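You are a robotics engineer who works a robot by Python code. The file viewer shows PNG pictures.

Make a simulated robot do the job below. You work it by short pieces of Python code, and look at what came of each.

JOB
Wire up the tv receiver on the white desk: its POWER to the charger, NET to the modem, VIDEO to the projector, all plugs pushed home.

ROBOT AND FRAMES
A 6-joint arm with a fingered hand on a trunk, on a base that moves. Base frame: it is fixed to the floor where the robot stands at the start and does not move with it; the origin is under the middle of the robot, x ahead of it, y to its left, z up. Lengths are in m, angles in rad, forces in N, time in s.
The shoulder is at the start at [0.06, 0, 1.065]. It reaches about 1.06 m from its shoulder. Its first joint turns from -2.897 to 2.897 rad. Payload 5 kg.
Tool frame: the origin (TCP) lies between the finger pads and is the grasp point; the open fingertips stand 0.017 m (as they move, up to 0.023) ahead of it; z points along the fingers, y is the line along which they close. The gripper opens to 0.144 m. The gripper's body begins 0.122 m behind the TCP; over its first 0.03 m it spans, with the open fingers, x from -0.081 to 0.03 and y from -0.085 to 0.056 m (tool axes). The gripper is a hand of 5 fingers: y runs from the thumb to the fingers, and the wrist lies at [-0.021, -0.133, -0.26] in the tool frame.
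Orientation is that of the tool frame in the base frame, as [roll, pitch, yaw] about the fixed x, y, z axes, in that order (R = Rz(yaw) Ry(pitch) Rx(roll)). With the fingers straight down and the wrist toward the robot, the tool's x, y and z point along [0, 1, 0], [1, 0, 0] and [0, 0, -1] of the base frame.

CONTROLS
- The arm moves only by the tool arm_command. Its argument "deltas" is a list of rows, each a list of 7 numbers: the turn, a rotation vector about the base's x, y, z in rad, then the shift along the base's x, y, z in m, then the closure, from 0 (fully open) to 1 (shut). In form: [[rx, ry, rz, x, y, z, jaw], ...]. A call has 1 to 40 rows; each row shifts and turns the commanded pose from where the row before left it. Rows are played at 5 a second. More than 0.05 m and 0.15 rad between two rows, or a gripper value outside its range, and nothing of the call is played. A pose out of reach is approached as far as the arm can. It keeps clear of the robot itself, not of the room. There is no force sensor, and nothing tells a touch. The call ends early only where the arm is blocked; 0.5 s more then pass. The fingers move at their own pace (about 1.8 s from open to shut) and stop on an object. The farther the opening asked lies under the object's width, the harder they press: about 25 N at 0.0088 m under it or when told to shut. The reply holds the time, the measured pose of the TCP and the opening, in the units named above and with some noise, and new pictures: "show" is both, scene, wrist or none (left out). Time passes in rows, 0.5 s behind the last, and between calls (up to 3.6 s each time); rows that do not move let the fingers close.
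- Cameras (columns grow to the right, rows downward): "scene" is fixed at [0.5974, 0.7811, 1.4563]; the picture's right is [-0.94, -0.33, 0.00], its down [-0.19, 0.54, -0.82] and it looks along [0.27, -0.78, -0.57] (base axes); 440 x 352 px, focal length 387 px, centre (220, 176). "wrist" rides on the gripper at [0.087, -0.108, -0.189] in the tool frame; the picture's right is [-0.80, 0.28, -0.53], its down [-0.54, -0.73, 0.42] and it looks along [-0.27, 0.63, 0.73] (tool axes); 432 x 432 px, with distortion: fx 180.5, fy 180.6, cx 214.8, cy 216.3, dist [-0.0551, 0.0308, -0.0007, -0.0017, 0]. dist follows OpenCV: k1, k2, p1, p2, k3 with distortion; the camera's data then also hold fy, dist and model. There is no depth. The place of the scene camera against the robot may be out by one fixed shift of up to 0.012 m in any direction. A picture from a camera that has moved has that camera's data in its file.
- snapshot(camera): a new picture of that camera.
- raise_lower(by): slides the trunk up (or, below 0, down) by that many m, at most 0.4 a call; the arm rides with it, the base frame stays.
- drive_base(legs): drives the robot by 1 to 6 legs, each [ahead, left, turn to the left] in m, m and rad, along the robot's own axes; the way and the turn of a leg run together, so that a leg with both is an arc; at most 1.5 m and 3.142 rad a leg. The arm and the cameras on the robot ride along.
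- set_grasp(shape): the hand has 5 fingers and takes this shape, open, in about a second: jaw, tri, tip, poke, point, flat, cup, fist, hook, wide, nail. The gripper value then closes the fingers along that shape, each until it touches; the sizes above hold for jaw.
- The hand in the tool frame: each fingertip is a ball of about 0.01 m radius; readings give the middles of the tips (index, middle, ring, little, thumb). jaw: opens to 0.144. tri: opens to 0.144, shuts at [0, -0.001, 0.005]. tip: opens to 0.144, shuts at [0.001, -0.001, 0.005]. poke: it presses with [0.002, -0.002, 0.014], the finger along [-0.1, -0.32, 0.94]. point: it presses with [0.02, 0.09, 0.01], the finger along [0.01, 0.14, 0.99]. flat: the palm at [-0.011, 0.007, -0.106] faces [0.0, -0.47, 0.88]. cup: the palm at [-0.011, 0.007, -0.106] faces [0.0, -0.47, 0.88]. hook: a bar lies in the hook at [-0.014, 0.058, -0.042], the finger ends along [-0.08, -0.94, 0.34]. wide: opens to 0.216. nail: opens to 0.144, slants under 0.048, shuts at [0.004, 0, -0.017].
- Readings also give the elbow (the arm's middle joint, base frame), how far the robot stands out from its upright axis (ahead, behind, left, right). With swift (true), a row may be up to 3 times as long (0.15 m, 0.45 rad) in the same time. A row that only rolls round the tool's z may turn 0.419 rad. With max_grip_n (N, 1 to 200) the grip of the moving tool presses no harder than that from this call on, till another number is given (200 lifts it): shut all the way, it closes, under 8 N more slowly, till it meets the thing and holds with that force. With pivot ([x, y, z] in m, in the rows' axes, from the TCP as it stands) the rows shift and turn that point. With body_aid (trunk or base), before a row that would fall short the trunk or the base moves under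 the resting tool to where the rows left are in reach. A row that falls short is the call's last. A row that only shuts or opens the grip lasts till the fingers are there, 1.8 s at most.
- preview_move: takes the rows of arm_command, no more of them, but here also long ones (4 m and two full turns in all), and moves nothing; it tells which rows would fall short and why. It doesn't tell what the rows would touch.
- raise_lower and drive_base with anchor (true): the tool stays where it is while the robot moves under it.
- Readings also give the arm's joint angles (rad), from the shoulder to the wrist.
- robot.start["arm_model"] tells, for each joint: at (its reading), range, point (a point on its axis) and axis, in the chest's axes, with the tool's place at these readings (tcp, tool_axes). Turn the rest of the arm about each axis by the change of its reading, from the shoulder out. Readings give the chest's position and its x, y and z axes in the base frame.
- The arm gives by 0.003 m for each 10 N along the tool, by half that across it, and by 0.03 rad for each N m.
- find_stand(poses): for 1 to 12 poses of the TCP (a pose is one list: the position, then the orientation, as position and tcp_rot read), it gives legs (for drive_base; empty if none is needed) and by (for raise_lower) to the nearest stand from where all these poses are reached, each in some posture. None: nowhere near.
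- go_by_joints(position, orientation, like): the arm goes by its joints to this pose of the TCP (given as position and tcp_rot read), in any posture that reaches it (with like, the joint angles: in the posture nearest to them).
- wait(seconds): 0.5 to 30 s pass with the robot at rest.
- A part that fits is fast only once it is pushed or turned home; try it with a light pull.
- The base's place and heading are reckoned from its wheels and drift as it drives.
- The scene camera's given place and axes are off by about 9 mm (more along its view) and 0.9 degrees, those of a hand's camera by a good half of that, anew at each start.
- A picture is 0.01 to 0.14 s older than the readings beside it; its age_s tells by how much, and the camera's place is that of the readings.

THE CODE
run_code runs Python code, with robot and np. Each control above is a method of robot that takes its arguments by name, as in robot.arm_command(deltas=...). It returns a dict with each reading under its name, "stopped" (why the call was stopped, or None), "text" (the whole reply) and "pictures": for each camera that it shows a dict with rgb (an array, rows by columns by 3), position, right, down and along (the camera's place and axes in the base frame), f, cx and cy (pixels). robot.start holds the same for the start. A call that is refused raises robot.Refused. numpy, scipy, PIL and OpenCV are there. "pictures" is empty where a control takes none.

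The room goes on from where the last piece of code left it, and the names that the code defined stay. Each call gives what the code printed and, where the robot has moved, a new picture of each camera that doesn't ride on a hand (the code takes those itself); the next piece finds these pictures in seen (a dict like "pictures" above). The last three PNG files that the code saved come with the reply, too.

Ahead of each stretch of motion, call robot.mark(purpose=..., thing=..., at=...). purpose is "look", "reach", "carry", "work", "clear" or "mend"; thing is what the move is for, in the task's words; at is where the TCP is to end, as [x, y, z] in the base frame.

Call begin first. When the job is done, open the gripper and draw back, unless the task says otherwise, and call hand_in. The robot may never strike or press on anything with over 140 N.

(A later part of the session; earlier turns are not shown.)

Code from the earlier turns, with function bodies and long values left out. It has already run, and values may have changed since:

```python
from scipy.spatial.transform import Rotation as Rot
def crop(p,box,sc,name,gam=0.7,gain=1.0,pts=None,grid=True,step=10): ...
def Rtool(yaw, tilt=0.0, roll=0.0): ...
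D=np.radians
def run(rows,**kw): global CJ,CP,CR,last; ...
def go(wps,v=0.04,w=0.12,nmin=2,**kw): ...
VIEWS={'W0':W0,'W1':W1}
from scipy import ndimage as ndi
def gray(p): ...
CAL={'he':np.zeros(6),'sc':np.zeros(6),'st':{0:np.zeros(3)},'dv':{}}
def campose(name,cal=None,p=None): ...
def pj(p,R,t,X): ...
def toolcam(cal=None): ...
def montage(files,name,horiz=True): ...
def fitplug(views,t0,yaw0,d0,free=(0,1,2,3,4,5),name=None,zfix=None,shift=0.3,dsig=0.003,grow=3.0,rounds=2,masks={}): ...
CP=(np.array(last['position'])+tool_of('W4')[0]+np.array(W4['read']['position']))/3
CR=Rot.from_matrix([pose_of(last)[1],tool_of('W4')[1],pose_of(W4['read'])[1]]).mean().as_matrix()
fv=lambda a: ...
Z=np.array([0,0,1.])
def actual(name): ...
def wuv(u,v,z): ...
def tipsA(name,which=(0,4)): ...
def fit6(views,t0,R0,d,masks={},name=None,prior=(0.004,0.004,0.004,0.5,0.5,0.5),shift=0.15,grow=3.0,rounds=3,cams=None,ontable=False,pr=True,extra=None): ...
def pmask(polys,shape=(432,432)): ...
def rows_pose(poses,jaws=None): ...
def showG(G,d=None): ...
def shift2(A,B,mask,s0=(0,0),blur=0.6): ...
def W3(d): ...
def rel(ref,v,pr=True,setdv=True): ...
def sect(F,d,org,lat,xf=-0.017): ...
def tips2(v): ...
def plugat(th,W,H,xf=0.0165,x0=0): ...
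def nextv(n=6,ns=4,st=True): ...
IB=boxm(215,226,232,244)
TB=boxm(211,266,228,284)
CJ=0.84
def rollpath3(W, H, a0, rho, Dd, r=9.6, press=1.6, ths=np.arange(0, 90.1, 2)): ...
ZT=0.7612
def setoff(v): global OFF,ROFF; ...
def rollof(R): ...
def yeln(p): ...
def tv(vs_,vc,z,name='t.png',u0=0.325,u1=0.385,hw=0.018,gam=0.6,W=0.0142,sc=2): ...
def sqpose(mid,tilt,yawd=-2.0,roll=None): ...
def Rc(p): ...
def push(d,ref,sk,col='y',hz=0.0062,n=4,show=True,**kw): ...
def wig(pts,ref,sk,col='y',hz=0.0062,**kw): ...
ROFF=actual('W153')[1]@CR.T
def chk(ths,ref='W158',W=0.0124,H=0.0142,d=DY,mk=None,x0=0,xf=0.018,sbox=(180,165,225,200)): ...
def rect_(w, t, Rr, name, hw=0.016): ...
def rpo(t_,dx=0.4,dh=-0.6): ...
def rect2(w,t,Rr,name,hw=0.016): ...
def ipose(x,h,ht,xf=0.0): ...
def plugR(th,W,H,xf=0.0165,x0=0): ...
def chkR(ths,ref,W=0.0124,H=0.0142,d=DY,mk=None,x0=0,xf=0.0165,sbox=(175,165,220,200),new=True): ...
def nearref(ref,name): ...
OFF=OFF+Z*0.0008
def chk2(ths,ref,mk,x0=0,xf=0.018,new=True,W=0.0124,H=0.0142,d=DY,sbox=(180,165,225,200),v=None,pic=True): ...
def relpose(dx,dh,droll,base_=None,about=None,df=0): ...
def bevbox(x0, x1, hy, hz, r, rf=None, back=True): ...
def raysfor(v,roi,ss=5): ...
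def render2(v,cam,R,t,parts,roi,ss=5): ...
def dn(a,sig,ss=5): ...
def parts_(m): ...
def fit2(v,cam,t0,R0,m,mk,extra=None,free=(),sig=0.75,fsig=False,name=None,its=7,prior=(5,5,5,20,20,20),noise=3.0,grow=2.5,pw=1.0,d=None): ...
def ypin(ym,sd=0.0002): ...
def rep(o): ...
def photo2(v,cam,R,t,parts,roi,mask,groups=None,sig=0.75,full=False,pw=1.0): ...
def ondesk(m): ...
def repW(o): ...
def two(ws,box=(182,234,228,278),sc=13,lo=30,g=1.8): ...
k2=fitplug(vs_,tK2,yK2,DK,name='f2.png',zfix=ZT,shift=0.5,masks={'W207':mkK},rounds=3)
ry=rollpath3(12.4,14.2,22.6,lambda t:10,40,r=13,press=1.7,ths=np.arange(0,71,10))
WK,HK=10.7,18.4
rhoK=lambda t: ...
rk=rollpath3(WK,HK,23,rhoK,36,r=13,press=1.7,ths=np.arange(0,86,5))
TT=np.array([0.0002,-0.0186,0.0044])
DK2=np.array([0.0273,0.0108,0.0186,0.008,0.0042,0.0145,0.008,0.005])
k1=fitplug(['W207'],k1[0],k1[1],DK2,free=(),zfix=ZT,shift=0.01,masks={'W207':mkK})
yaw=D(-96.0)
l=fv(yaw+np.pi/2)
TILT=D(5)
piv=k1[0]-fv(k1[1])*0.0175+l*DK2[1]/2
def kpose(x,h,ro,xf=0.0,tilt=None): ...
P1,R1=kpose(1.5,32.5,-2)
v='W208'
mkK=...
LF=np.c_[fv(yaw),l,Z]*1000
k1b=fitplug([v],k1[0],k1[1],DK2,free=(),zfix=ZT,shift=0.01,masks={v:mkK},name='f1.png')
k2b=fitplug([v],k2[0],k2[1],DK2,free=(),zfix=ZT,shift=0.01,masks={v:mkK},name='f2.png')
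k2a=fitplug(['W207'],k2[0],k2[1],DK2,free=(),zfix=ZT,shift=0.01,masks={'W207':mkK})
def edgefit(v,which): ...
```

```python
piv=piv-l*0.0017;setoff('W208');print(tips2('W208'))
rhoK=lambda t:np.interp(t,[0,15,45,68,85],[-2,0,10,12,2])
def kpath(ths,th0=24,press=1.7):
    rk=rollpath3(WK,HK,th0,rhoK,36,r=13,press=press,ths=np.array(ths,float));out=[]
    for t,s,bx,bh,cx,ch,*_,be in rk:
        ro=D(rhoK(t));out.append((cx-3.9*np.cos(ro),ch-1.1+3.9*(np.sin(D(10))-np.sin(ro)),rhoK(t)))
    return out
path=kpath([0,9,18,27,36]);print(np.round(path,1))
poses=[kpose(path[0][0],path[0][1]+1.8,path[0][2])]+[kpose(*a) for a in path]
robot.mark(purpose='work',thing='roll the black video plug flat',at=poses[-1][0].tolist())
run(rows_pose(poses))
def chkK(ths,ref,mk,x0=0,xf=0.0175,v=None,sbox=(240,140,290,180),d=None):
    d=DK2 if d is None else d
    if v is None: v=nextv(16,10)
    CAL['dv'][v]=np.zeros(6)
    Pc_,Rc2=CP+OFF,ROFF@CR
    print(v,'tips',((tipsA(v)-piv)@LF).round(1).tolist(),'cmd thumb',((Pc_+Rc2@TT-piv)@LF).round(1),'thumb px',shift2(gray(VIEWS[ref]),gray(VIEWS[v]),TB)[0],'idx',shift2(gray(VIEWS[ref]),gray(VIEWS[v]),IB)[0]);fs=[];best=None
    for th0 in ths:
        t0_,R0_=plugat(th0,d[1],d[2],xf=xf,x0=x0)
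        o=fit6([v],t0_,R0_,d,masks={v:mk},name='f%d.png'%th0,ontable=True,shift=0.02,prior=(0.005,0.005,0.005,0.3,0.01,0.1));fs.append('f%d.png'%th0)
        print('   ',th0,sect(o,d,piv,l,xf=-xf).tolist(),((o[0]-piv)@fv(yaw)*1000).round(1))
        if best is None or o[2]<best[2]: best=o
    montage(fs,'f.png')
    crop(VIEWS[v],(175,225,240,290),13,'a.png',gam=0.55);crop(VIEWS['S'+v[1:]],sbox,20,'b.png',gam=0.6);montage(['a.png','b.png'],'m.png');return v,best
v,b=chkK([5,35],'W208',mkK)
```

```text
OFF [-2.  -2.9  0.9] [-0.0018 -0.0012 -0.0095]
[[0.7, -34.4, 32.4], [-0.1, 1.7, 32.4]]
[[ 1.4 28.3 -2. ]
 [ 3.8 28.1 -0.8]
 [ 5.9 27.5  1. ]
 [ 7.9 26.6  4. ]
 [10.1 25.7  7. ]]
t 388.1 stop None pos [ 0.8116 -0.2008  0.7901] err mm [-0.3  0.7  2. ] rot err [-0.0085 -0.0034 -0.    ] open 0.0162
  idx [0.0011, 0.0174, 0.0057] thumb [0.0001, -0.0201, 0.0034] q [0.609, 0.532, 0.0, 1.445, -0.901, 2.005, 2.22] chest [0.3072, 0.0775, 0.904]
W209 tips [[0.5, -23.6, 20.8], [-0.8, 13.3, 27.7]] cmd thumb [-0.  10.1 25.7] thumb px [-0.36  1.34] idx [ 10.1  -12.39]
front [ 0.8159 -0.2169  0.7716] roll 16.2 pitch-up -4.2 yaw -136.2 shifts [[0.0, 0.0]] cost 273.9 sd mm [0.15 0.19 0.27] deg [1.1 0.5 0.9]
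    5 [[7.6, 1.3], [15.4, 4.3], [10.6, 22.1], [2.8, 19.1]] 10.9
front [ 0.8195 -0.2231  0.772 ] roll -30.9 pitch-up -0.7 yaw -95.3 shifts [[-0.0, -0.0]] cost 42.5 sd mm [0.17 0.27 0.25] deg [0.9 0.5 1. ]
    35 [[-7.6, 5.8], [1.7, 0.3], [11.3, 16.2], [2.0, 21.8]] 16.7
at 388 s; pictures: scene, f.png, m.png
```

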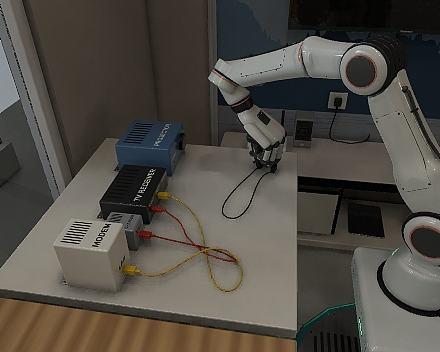

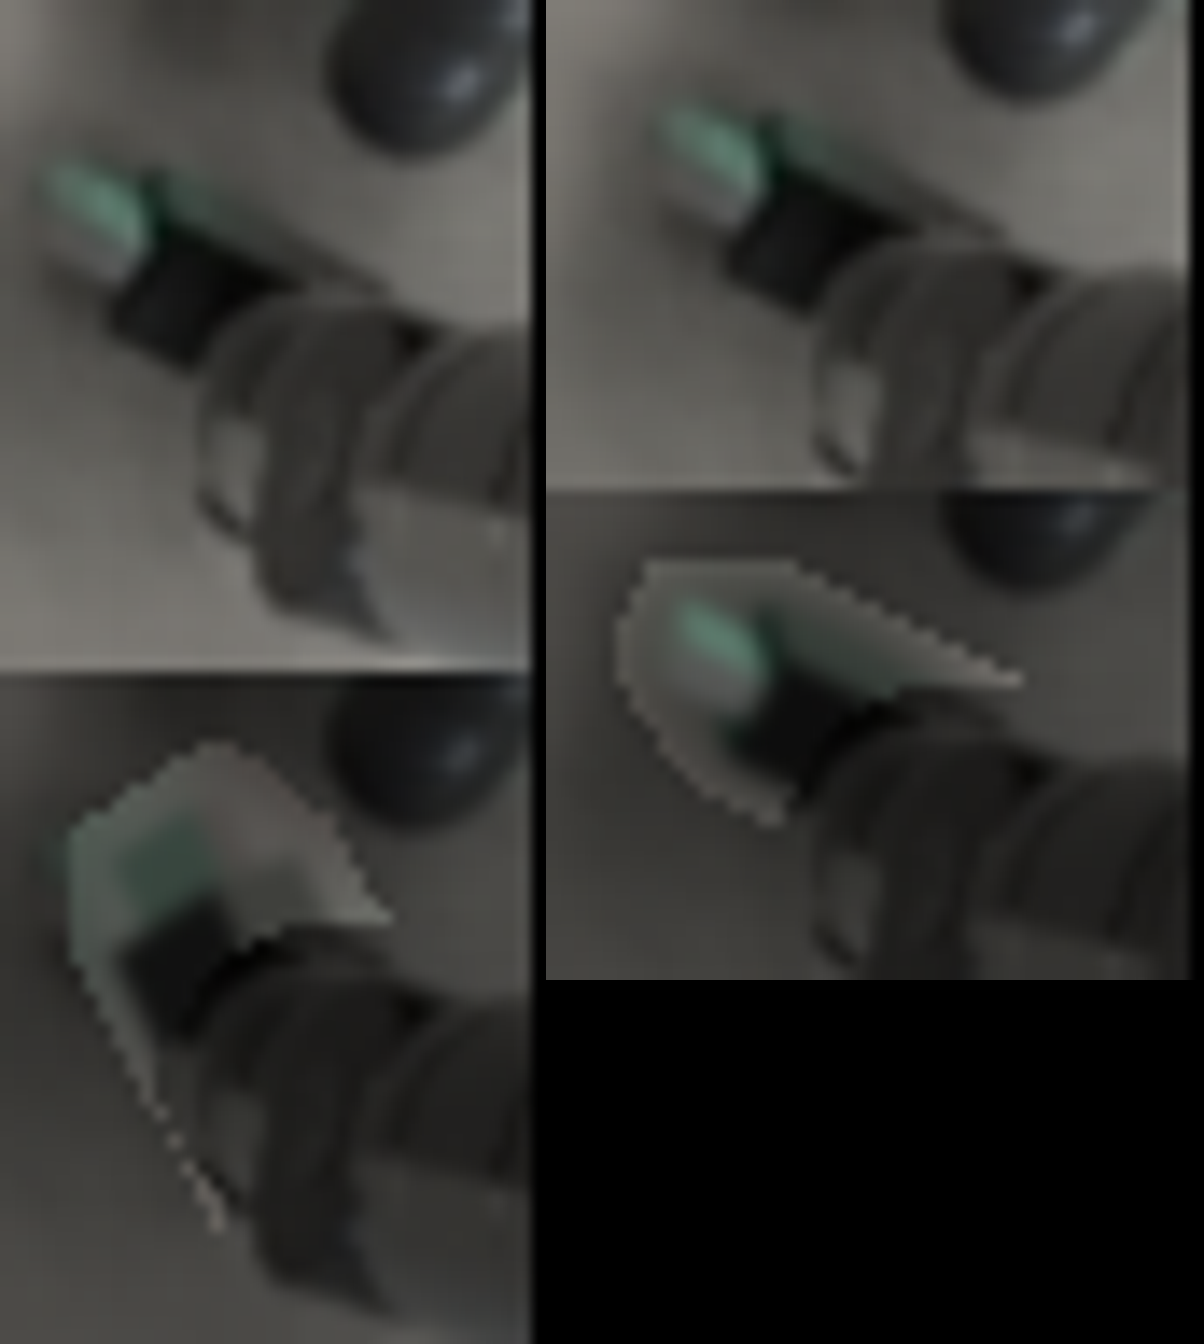

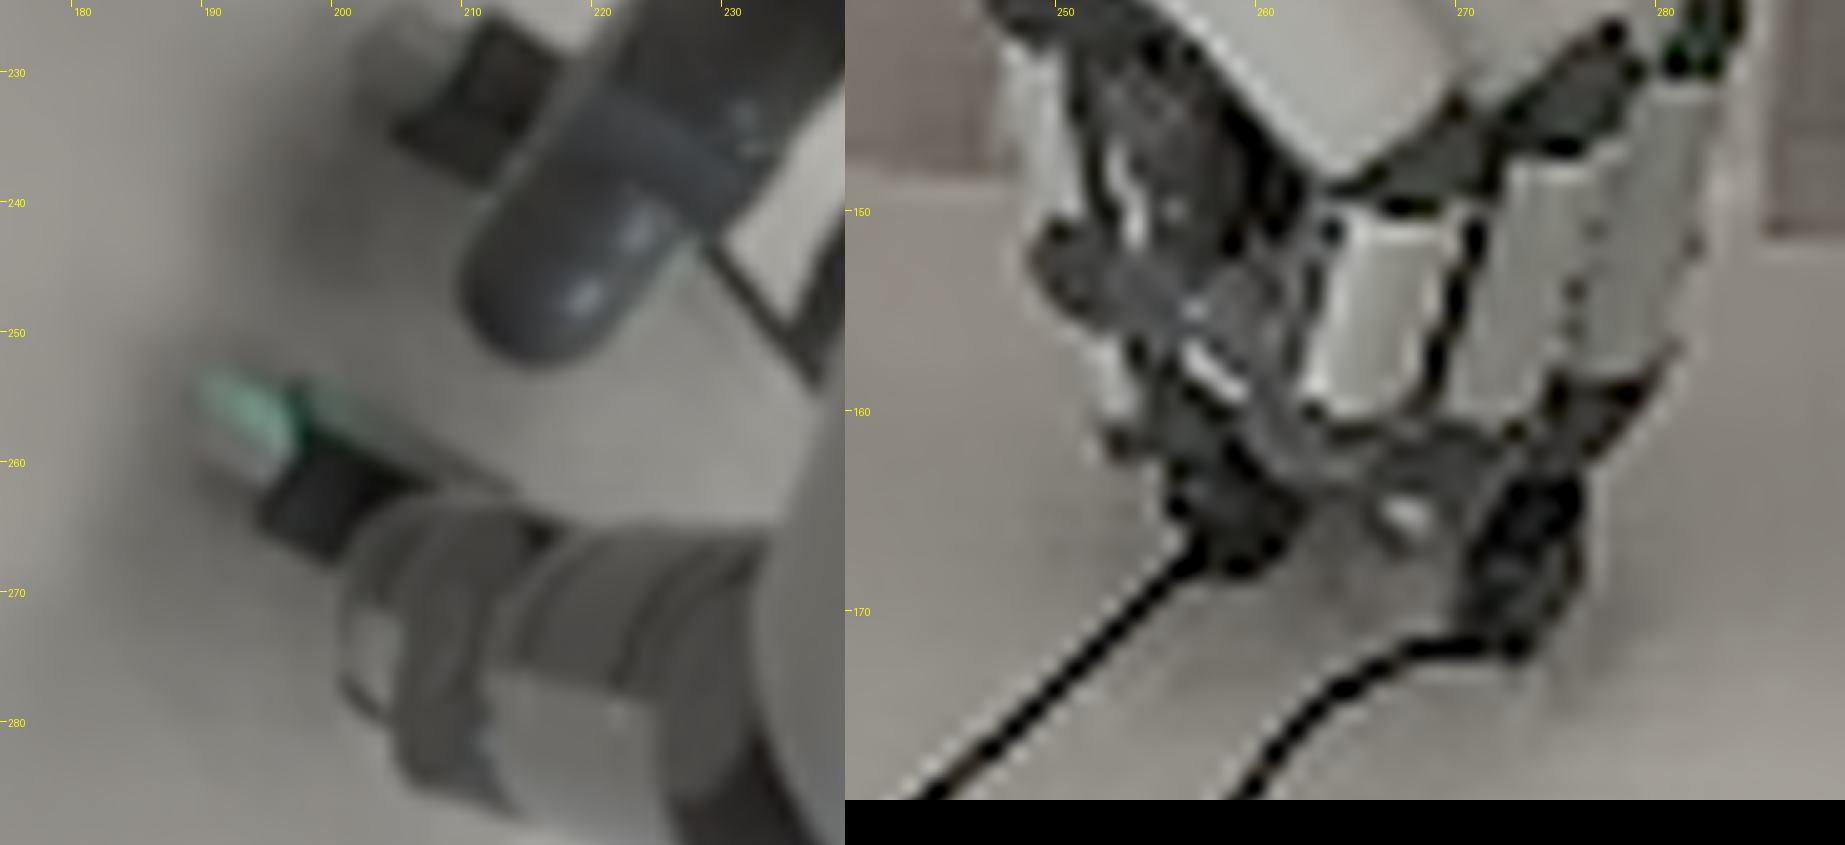

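```python
path=kpath([44,53,62],press=1.1);print(np.round(path,1))
poses=[kpose(*a) for a in path]
run(rows_pose(poses))
mkK2=pmask([[(198.8,272),(199.5,268),(202,264),(207,261),(214,261),(240,262),(240,295),(203,295),(203,280),(199.6,277)],[(208.5,246),(209.5,250.5),(212,253.3),(216,254.5),(222,252),(235,240),(225,228),(212,238)]])
v,b=chkK([55,85],'W208',mkK2,x0=0.001)
```

```text
[[12.4 25.5  9.7]
 [15.1 24.3 10.7]
 [17.8 22.9 11.5]]
t 389.2 stop None pos [ 0.8198 -0.1997  0.7839] err mm [0.4 2.6 0.1] rot err [-0.0078  0.004  -0.002 ] open 0.0135
  idx [0.0011, 0.0174, 0.0057] thumb [-0.0006, -0.0193, 0.0051] q [0.614, 0.499, 0.0, 1.494, -0.819, 1.885, 2.286] chest [0.3073, 0.0774, 0.904]
W210 tips [[0.7, -16.2, 13.9], [-1.1, 19.7, 21.5]] cmd thumb [-0.  17.8 22.9] thumb px [-0.27 -0.57] idx [-17.05  -3.65]
front [ 0.8209 -0.225   0.7708] roll -57.7 pitch-up -0.4 yaw -97.0 shifts [[0.0, -0.0]] cost 83.4 sd mm [0.12 0.26 0.24] deg [1.7 0.4 0.7]
    55 [[-6.7, 9.3], [-1.0, 0.2], [14.7, 10.1], [9.0, 19.2]] 18.5
front [ 0.8214 -0.2244  0.7716] roll -64.6 pitch-up 3.3 yaw -97.2 shifts [[0.0, 0.0]] cost 92.8 sd mm [0.18 0.31 0.19] deg [2.2 0.5 1. ]
    85 [[-6.3, 10.3], [-1.6, 0.5], [15.2, 8.5], [10.5, 18.2]] 17.8
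at 389 s; pictures: scene, f.png, m.png
```

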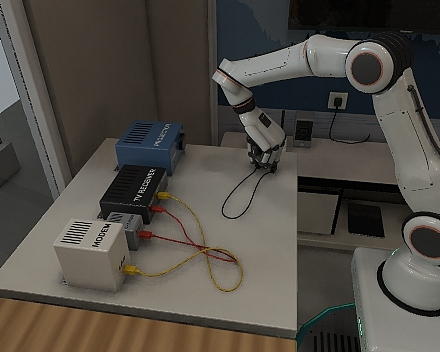

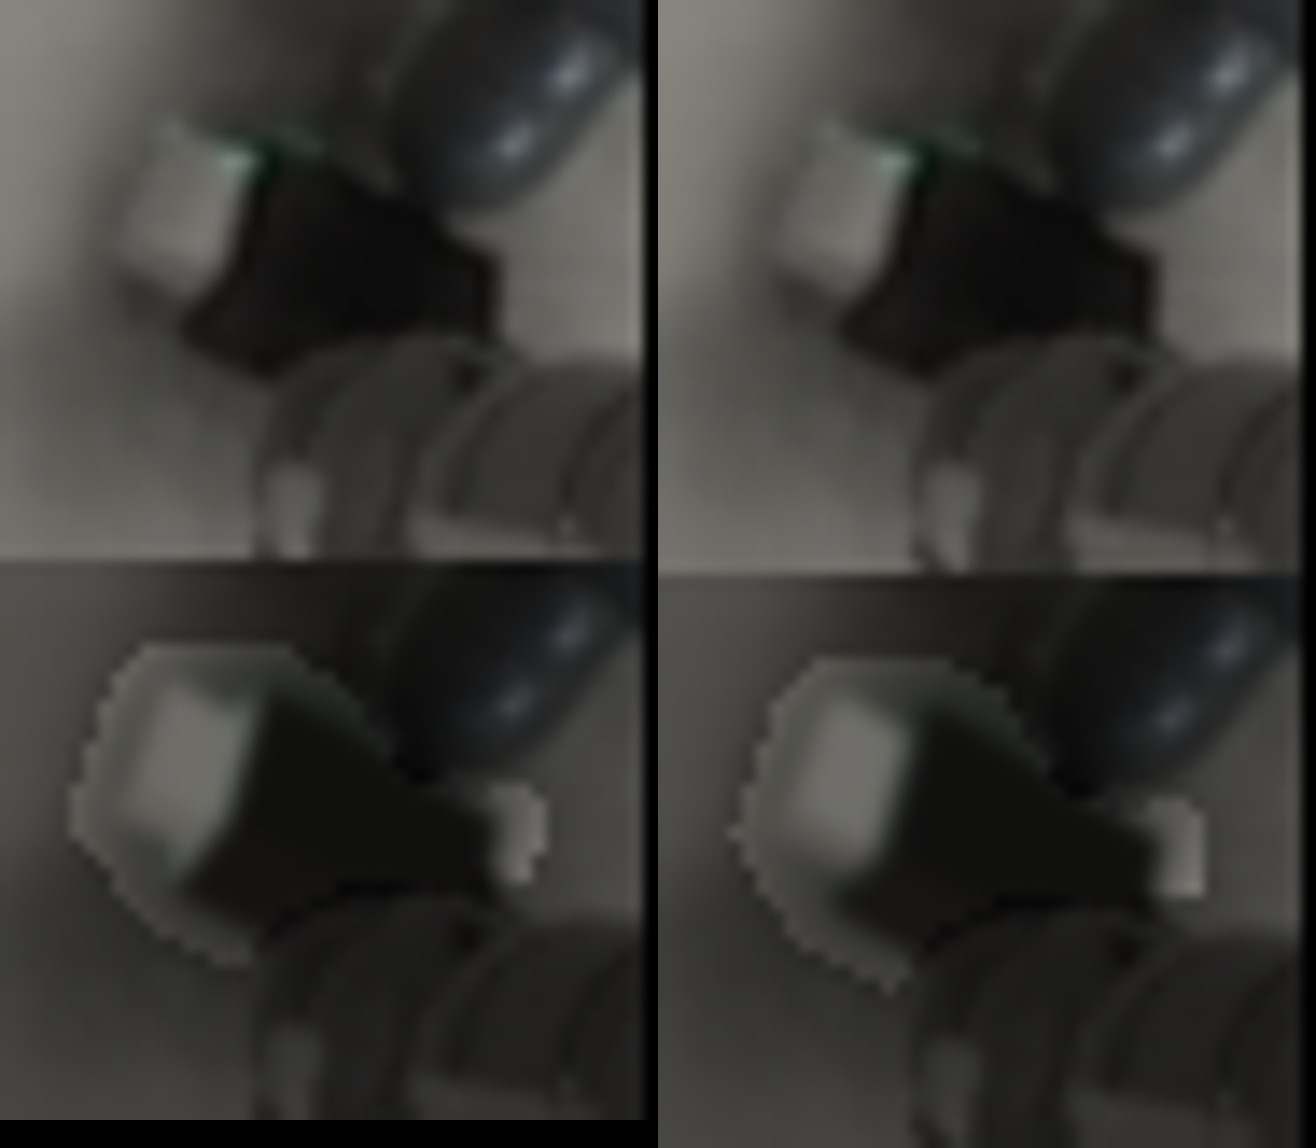

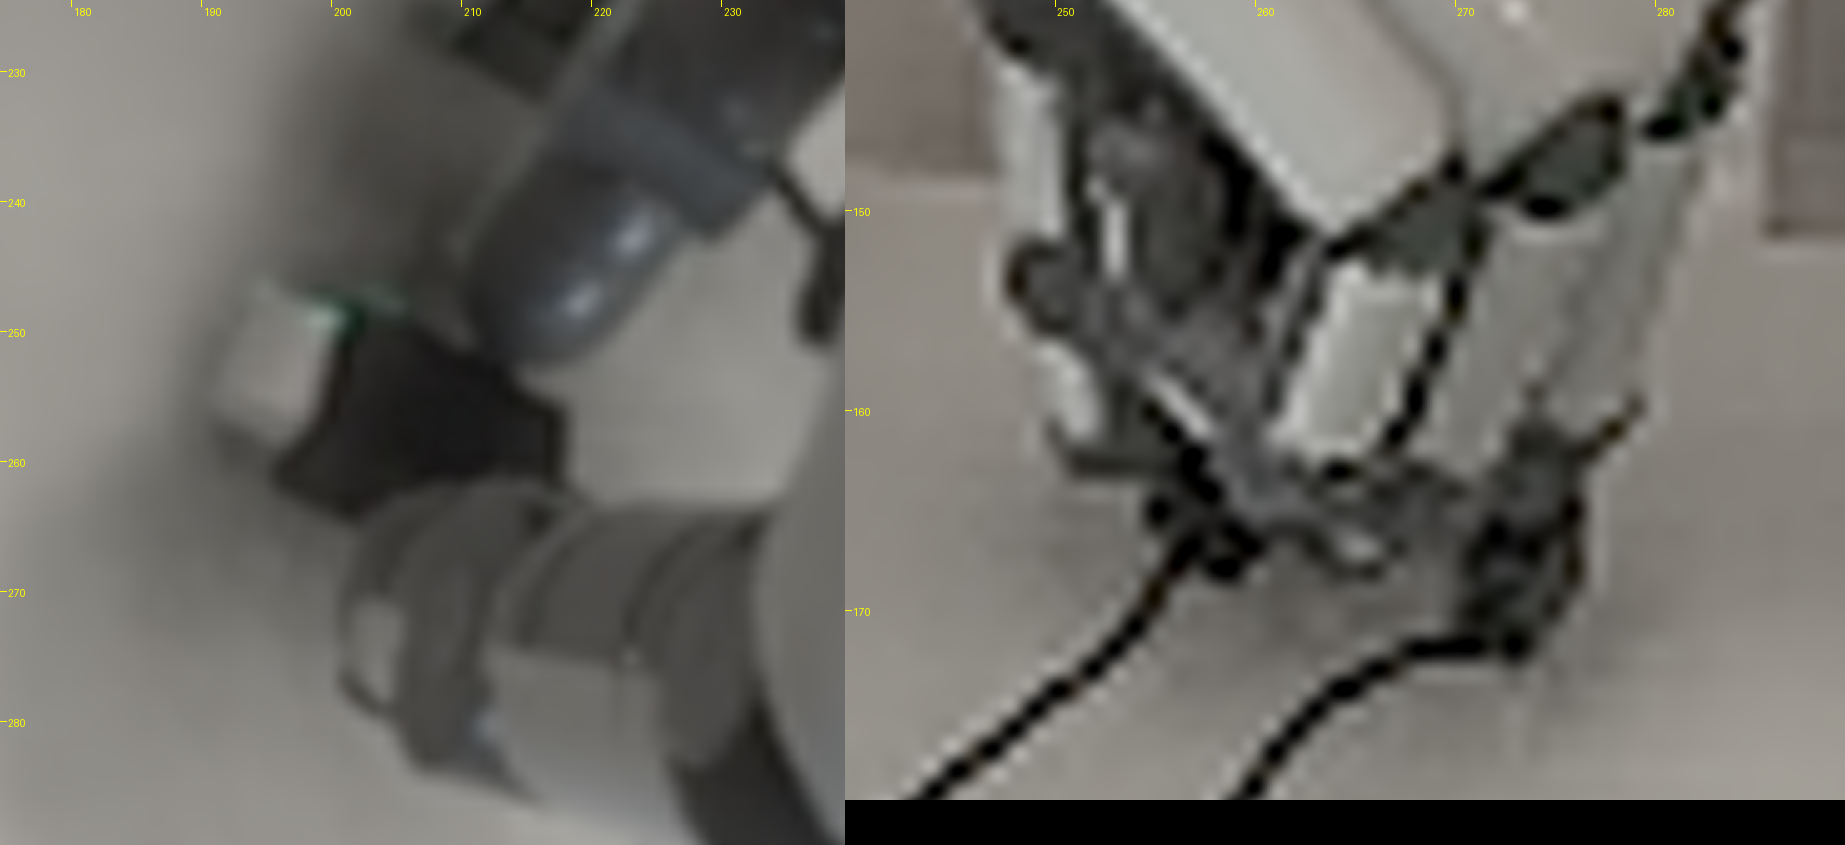

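```python
B0=(CP.copy(),CR.copy());TTn=TT.copy()
poses=[relpose(*a,base_=B0) for a in [(1.7,-2.3,-0.5),(3.2,-4.7,-3.8),(4.3,-7.0,-7.0),(5.2,-9.0,-9.8)]]
run(rows_pose(poses))
v,b=chkK([70,88],'W208',mkK2,x0=-0.001)
```

```text
t 390.6 stop None pos [ 0.8267 -0.2011  0.7783] err mm [1.7 1.8 0.3] rot err [-0.0027  0.0037 -0.0014] open 0.0149
  idx [0.0016, 0.0182, 0.006] thumb [-0.0003, -0.0191, 0.0044] q [0.592, 0.668, 0.0, 1.286, -1.028, 2.197, 2.11] chest [0.3075, 0.0774, 0.904]
W211 tips [[2.8, -12.5, 11.4], [0.9, 24.8, 13.8]] cmd thumb [ 0.  23.  13.9] thumb px [0.07 0.39] idx [ 11.65 -13.85]
front [ 0.8231 -0.2258  0.7688] roll -86.4 pitch-up 3.4 yaw -97.0 shifts [[0.0, -0.0]] cost 35.6 sd mm [0.24 0.58 0.57] deg [4.4 0.5 1.1]
    70 [[-3.3, 11.4], [-2.7, 0.6], [15.9, 1.8], [15.2, 12.5]] 19.0
front [ 0.8233 -0.2258  0.7687] roll -91.0 pitch-up 4.1 yaw -96.2 shifts [[-0.0, -0.0]] cost 35.5 sd mm [0.36 0.73 0.49] deg [3.1 0.5 1.5]
    88 [[-3.0, 11.8], [-3.2, 1.0], [15.4, 0.7], [15.6, 11.5]] 19.0
at 391 s; pictures: scene, f.png, m.png
```

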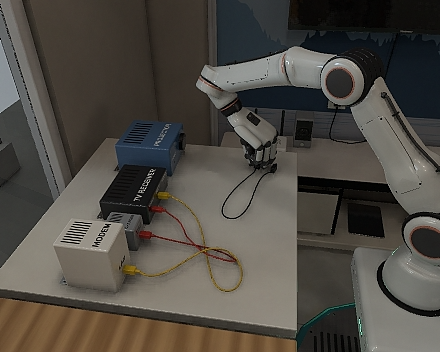

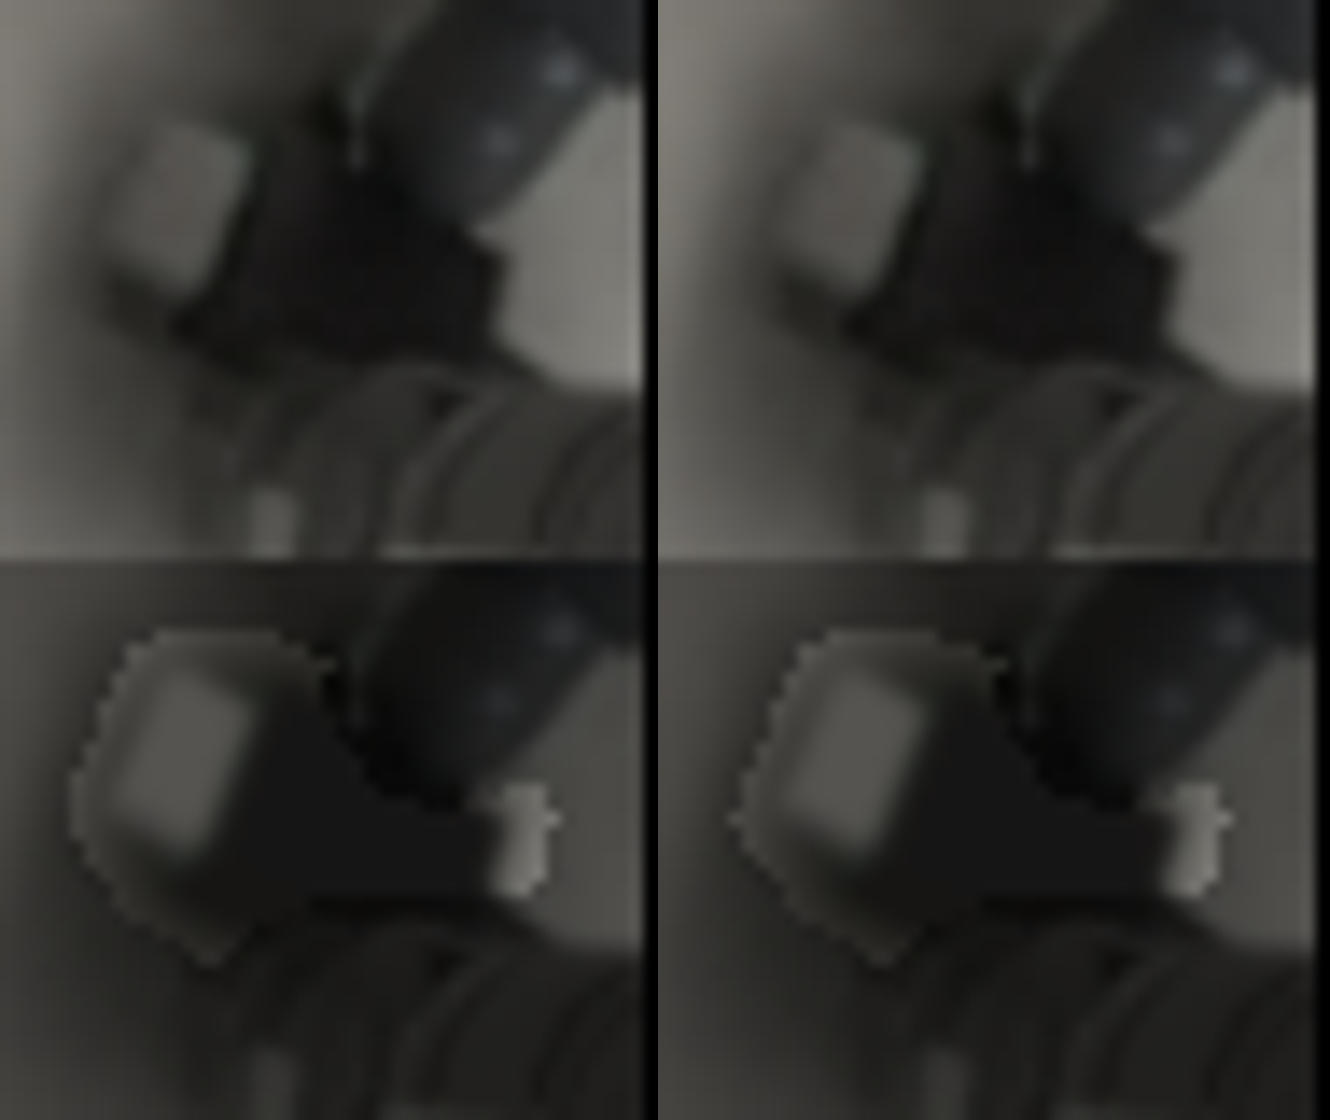

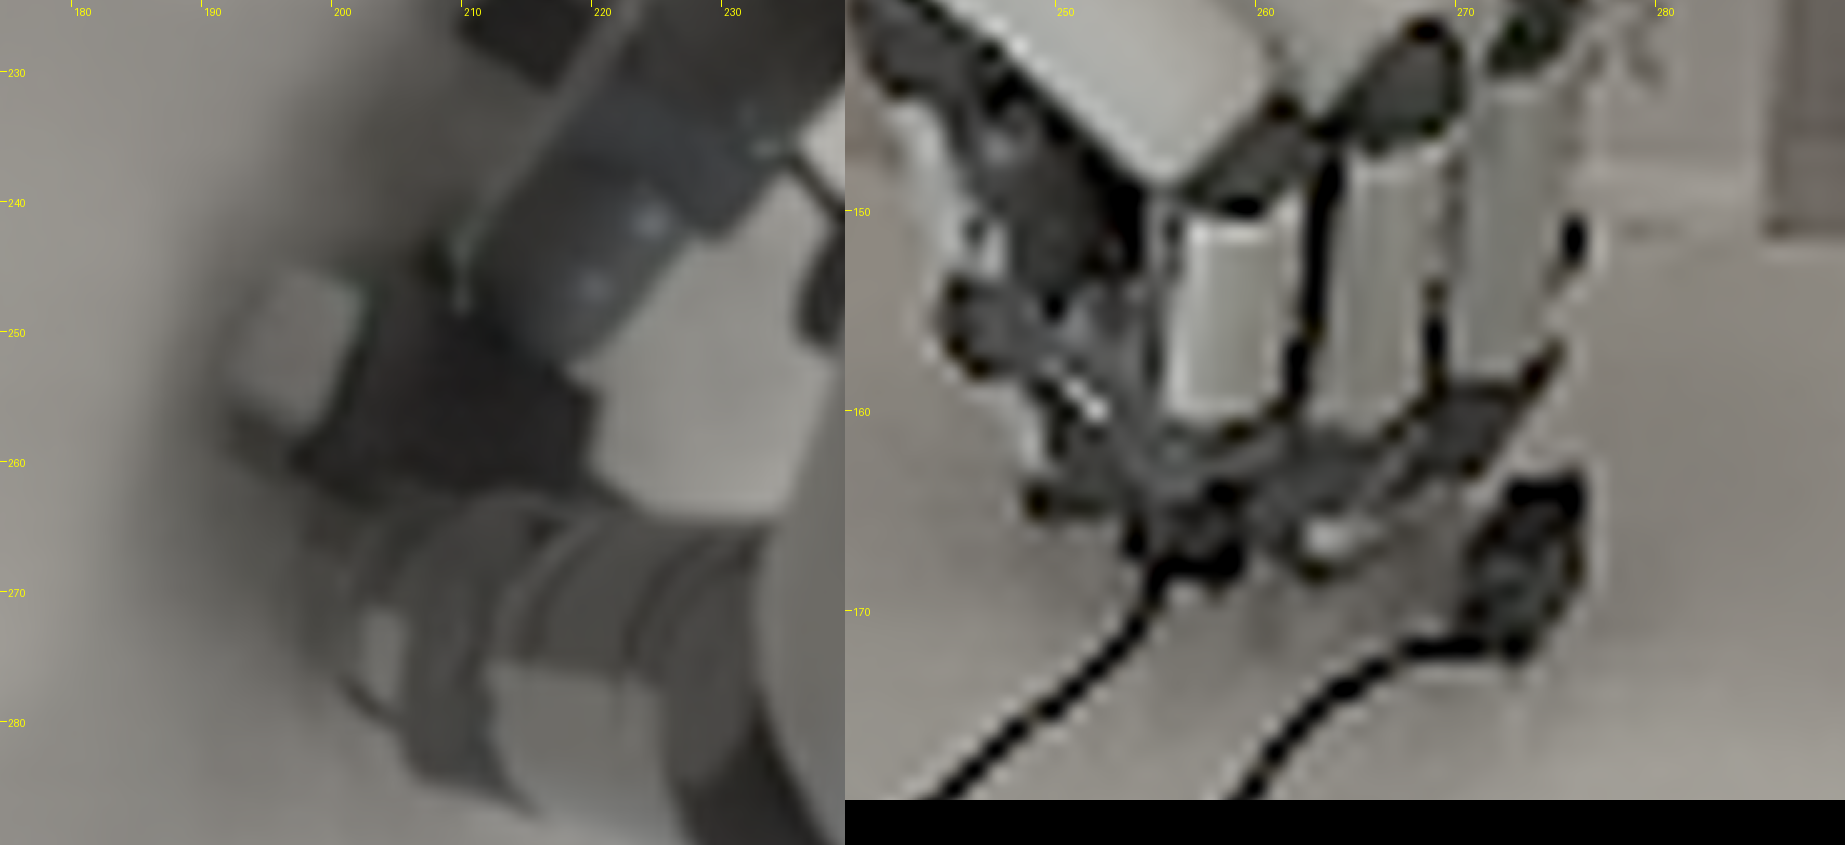

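```python
mid=np.array([0.0007,-0.0006,0.0060]);poses=[]
for s_ in (0.2,0.5,0.8,1.0):
    R=Rot.from_rotvec(-l*D(12*s_)).as_matrix()@CR;poses.append((CP+CR@mid-R@mid-Z*0.0012*min(1,2*s_),R))
rows=rows_pose(poses)+[[0,0,0,0,0,0,1.0]]
robot.mark(purpose='reach',thing='pinch the black video plug',at=poses[-1][0].tolist())
run(rows,max_grip_n=6)
v,b=chkK([75,88],'W208',mkK2,x0=-0.002)
```

```text
t 392.5 stop None pos [ 0.8257 -0.1994  0.7781] err mm [0.6 2.3 1.7] rot err [-0.0064  0.0026 -0.004 ] open 0.0164
  idx [0.0012, 0.017, 0.0072] thumb [0.0006, -0.0203, 0.0043] q [0.508, 0.635, 0.0, 1.379, -1.093, 2.1, 2.354] chest [0.3074, 0.0775, 0.904]
W212 tips [[0.3, -11.2, 10.6], [-1.2, 26.0, 14.2]] cmd thumb [-0.4 23.  12.5] thumb px [-0.34  1.17] idx [ 10.8  -12.44]
front [ 0.824  -0.2232  0.7684] roll -92.7 pitch-up 2.9 yaw -96.1 shifts [[0.0, -0.0]] cost 121.2 sd mm [0.16 0.5  0.43] deg [3.1 0.5 1.1]
    75 [[-2.4, 12.2], [-2.9, 1.4], [15.6, 0.5], [16.2, 11.3]] 16.4
front [ 0.8241 -0.2233  0.7686] roll -93.1 pitch-up 3.2 yaw -95.9 shifts [[0.0, -0.0]] cost 120.5 sd mm [0.16 0.57 0.32] deg [3.1 0.5 1.2]
    88 [[-2.4, 12.3], [-3.0, 1.5], [15.6, 0.6], [16.2, 11.3]] 16.4
at 392 s; pictures: scene, f.png, m.png
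```

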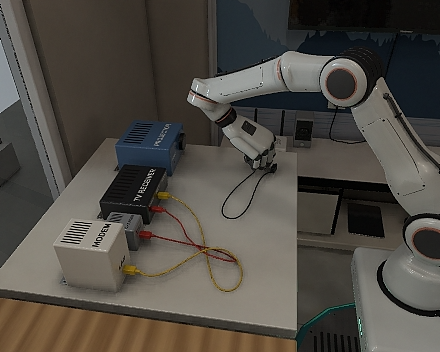

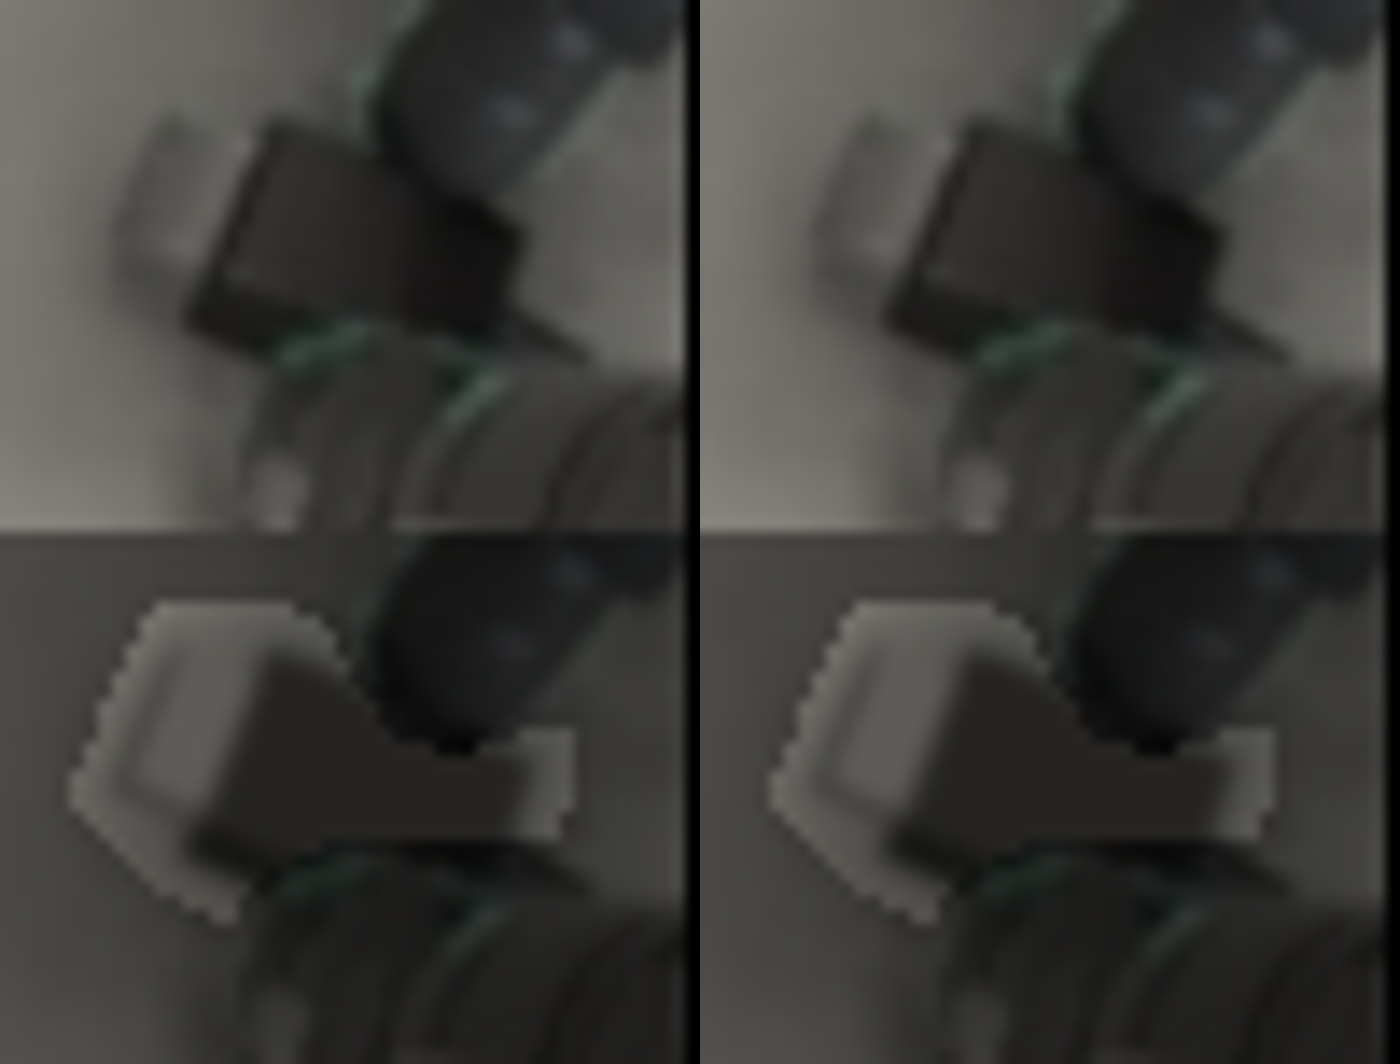

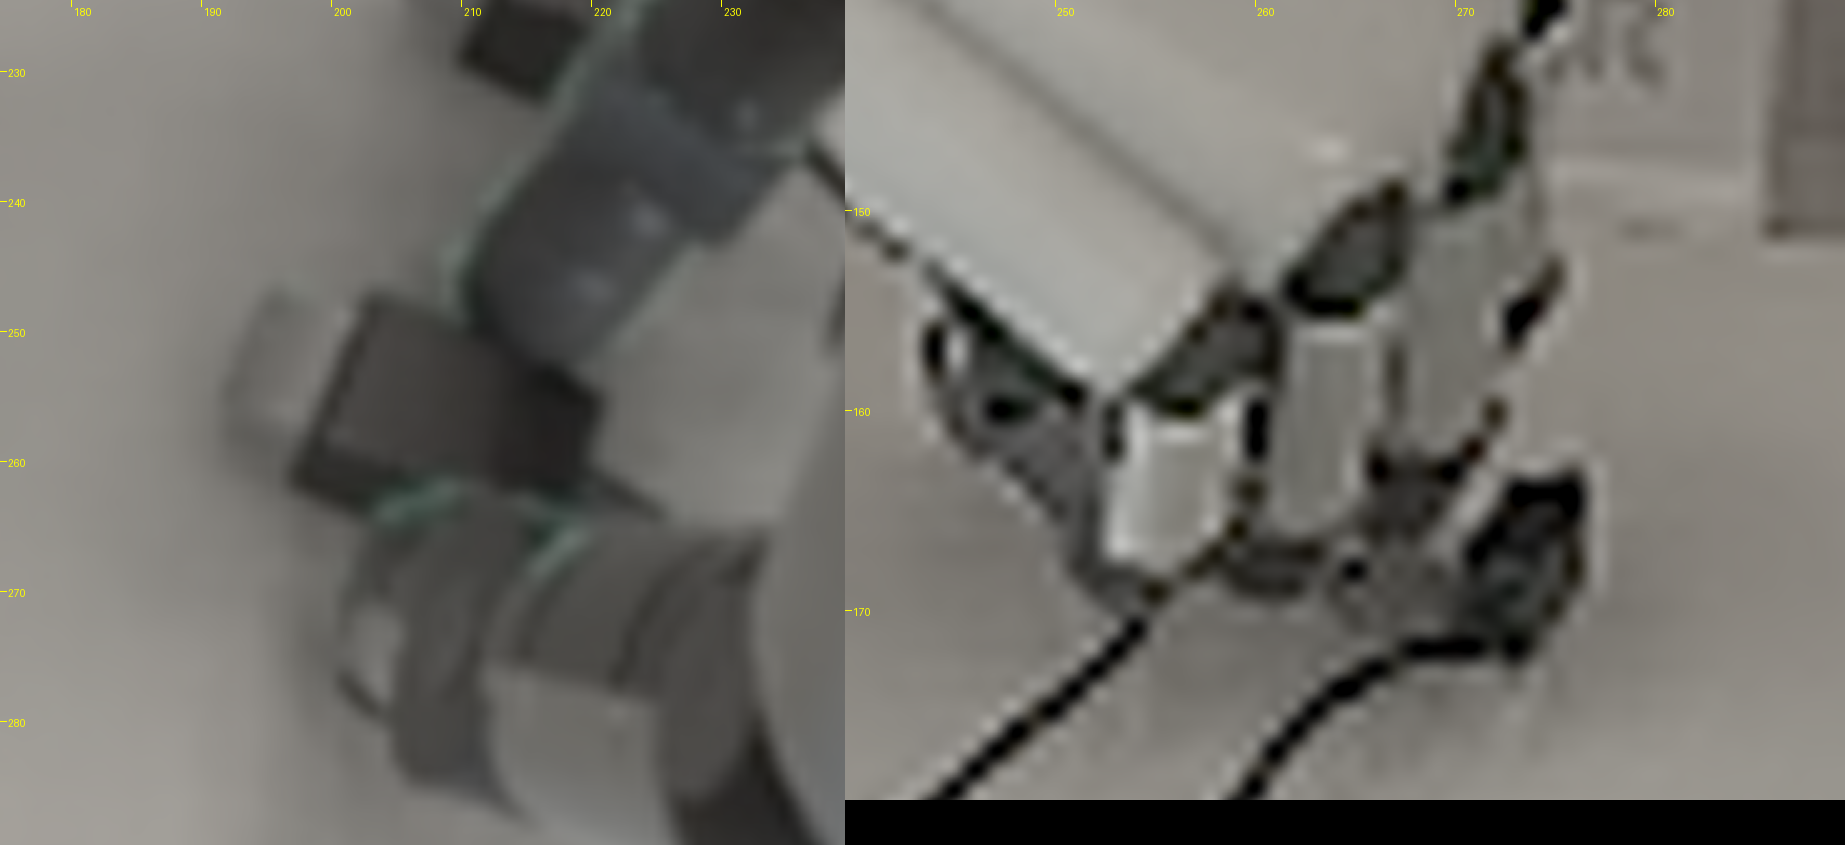

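```python
robot.mark(purpose='carry',thing='black video plug to the receiver VIDEO socket',at=(CP+Z*0.028).tolist())
run([[0,0,0,0,0,0.003,1.0],[0,0,0,*(W3(np.array([0.001,0.001,0.008]))),1.0],[0,0,0,*(W3(np.array([0.004,0.002,0.012]))),1.0],[0,0,0,*(W3(np.array([0.004,0.001,0.005]))),1.0]])
v=nextv(20,10);CAL['dv'][v]=np.zeros(6)
crop(VIEWS['W212'],(180,235,235,280),16,'a.png',gam=0.55);crop(VIEWS[v],(180,235,235,280),16,'b.png',gam=0.55);montage(['a.png','b.png'],'m.png')
crop(VIEWS['S'+v[1:]],(225,130,290,185),16,'s.png',gam=0.6)
```

```text
t 393.7 stop None pos [ 0.8347 -0.1946  0.8055] err mm [1.5 1.5 1.1] rot err [-0.0034  0.0023 -0.002 ] open 0.0164
  idx [0.0012, 0.017, 0.0072] thumb [0.0006, -0.0203, 0.0043] q [0.497, 0.628, 0.0, 1.319, -1.15, 2.201, 2.278] chest [0.3076, 0.0775, 0.904]
at 394 s; pictures: scene, m.png, s.png
```

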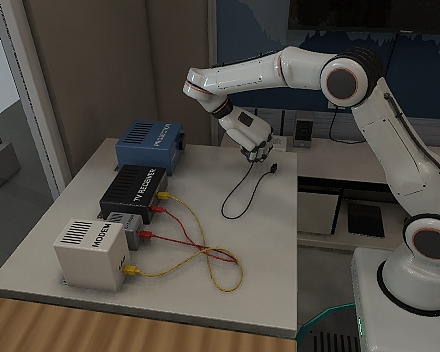

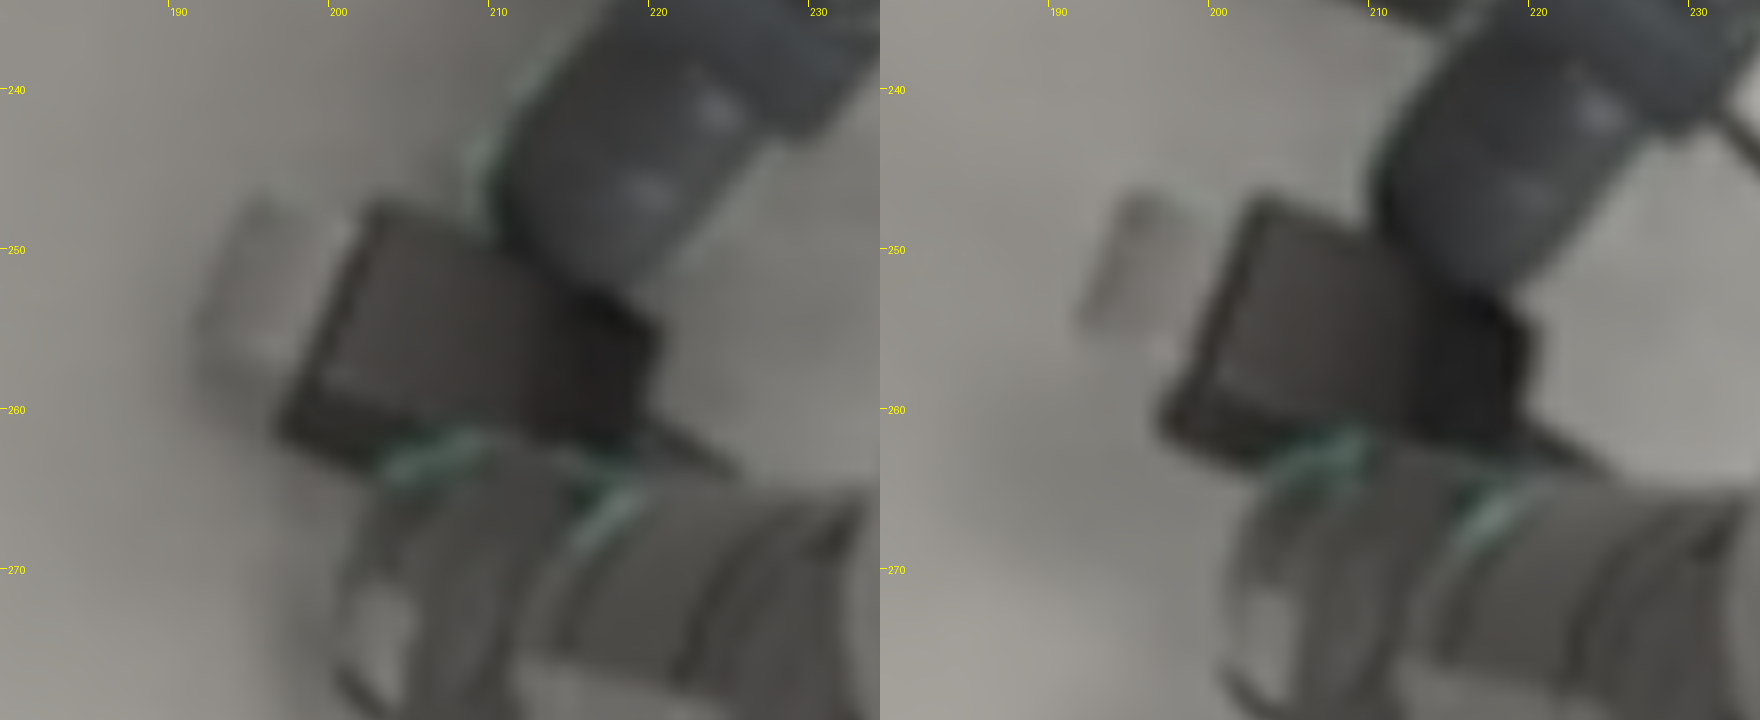

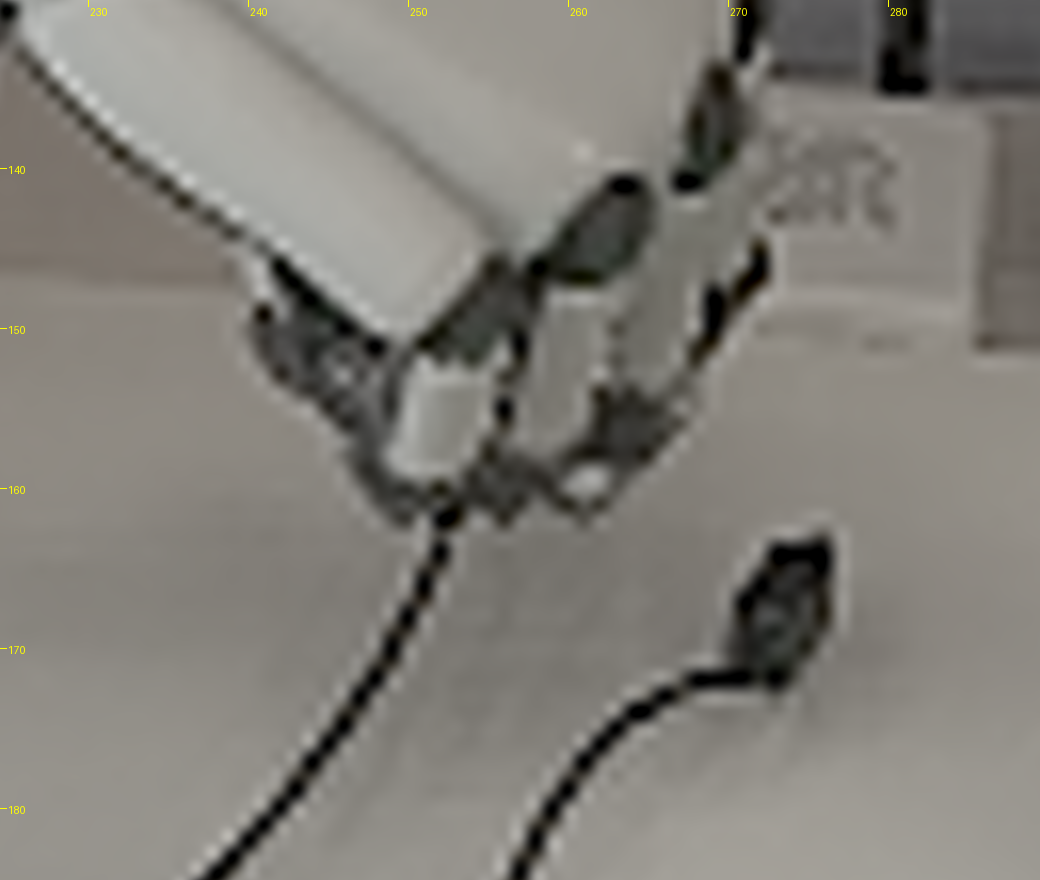

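```python
mkF=pmask([[(199.5,272),(200.5,267),(203,262.8),(207,260.3),(212,260.3),(217,262),(222,263.5),(240,263),(240,295),(199,295)],[(208,245),(208.8,248.5),(212,251.3),(216,253.3),(219,253),(235,240),(225,228),(211,238)]])
MK=np.array([27.3,10.6,18.3,8.0,4.5,14.0,0.8,0.5,0.8]);TLK=0.008
w='W212';t0_,R0_=plugat(90,0.0106,0.0183,xf=0.0166,x0=-0.0025)
o=fit2(w,campose(w),t0_,R0_,MK,mkF,extra=ondesk(MK),name='f1.png',its=10,noise=2.5,prior=(5,5,5,0.05,20,0.05),free=(0,1,2,3,5));repW(o);oK212=o
P,R=actual(w);Gw=(R.T@(o[0]-P),R.T@o[1]);showG(Gw);print('roll',rollof(Gw[1]),'pinch',((Gw[0]-Gw[1][:,0]*Gw[0][0]/Gw[1][0,0])*1000).round(2),'tip',((Gw[0]+Gw[1][:,0]*TLK)*1000).round(2))
o2=fit2(w,campose(w),o[0],o[1],o[2],mkF,extra=ondesk(o[2]),name='f2.png',its=10,noise=2.5);repW(o2)
TL=TLK;ym=(Gw[0]-Gw[1][:,0]*Gw[0][0]/Gw[1][0,0])[1]
o3=fit2('W213',toolcam(),*Gw,o[2],mkF,extra=ypin(ym),name='f3.png',its=10,noise=2.5);rep(o3)
montage(['f1.png','f2.png','f3.png'],'f.png')
```

```text
front [ 0.8232 -0.2227  0.7662] roll -90.0 pitch-up -0.0 yaw -96.9 cost 187.5 rms 1.32 [26.69 11.71 17.33  9.63  4.5  13.41  0.8   0.5   0.8 ] [0.04 0.07 0.06 0.05 0.2  0.05 0.19 0.13 0.09 0.15 0.1 ]
G front mm [14.39  0.27 17.53] axis [0.956 0.018 0.292] wide [ 0.009 -1.     0.029]
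roll -1.4521566798290388 pinch [ 0.    0.   13.13] tip [22.04  0.41 19.87]
front [ 0.823  -0.2226  0.7663] roll -88.8 pitch-up -0.1 yaw -97.4 cost 180.7 rms 1.29 [26.69 11.71 17.33  9.63  4.5  13.41  0.8   0.5   0.8 ] [0.04 0.06 0.04 0.69 0.17 0.26]
front [14.26  0.45 17.77] axis [0.956 0.02  0.292] roll -0.2 pinch [ 0.    0.15 13.41] tip [21.91  0.62 20.1 ] sig 0.75 cost 447.4 rms 2.03 [26.69 11.71 17.33  9.63  4.5  13.41  0.8   0.5   0.8 ] [0.03 0.04 0.03 0.42 0.12 0.18]
at 394 s; pictures: f.png
```

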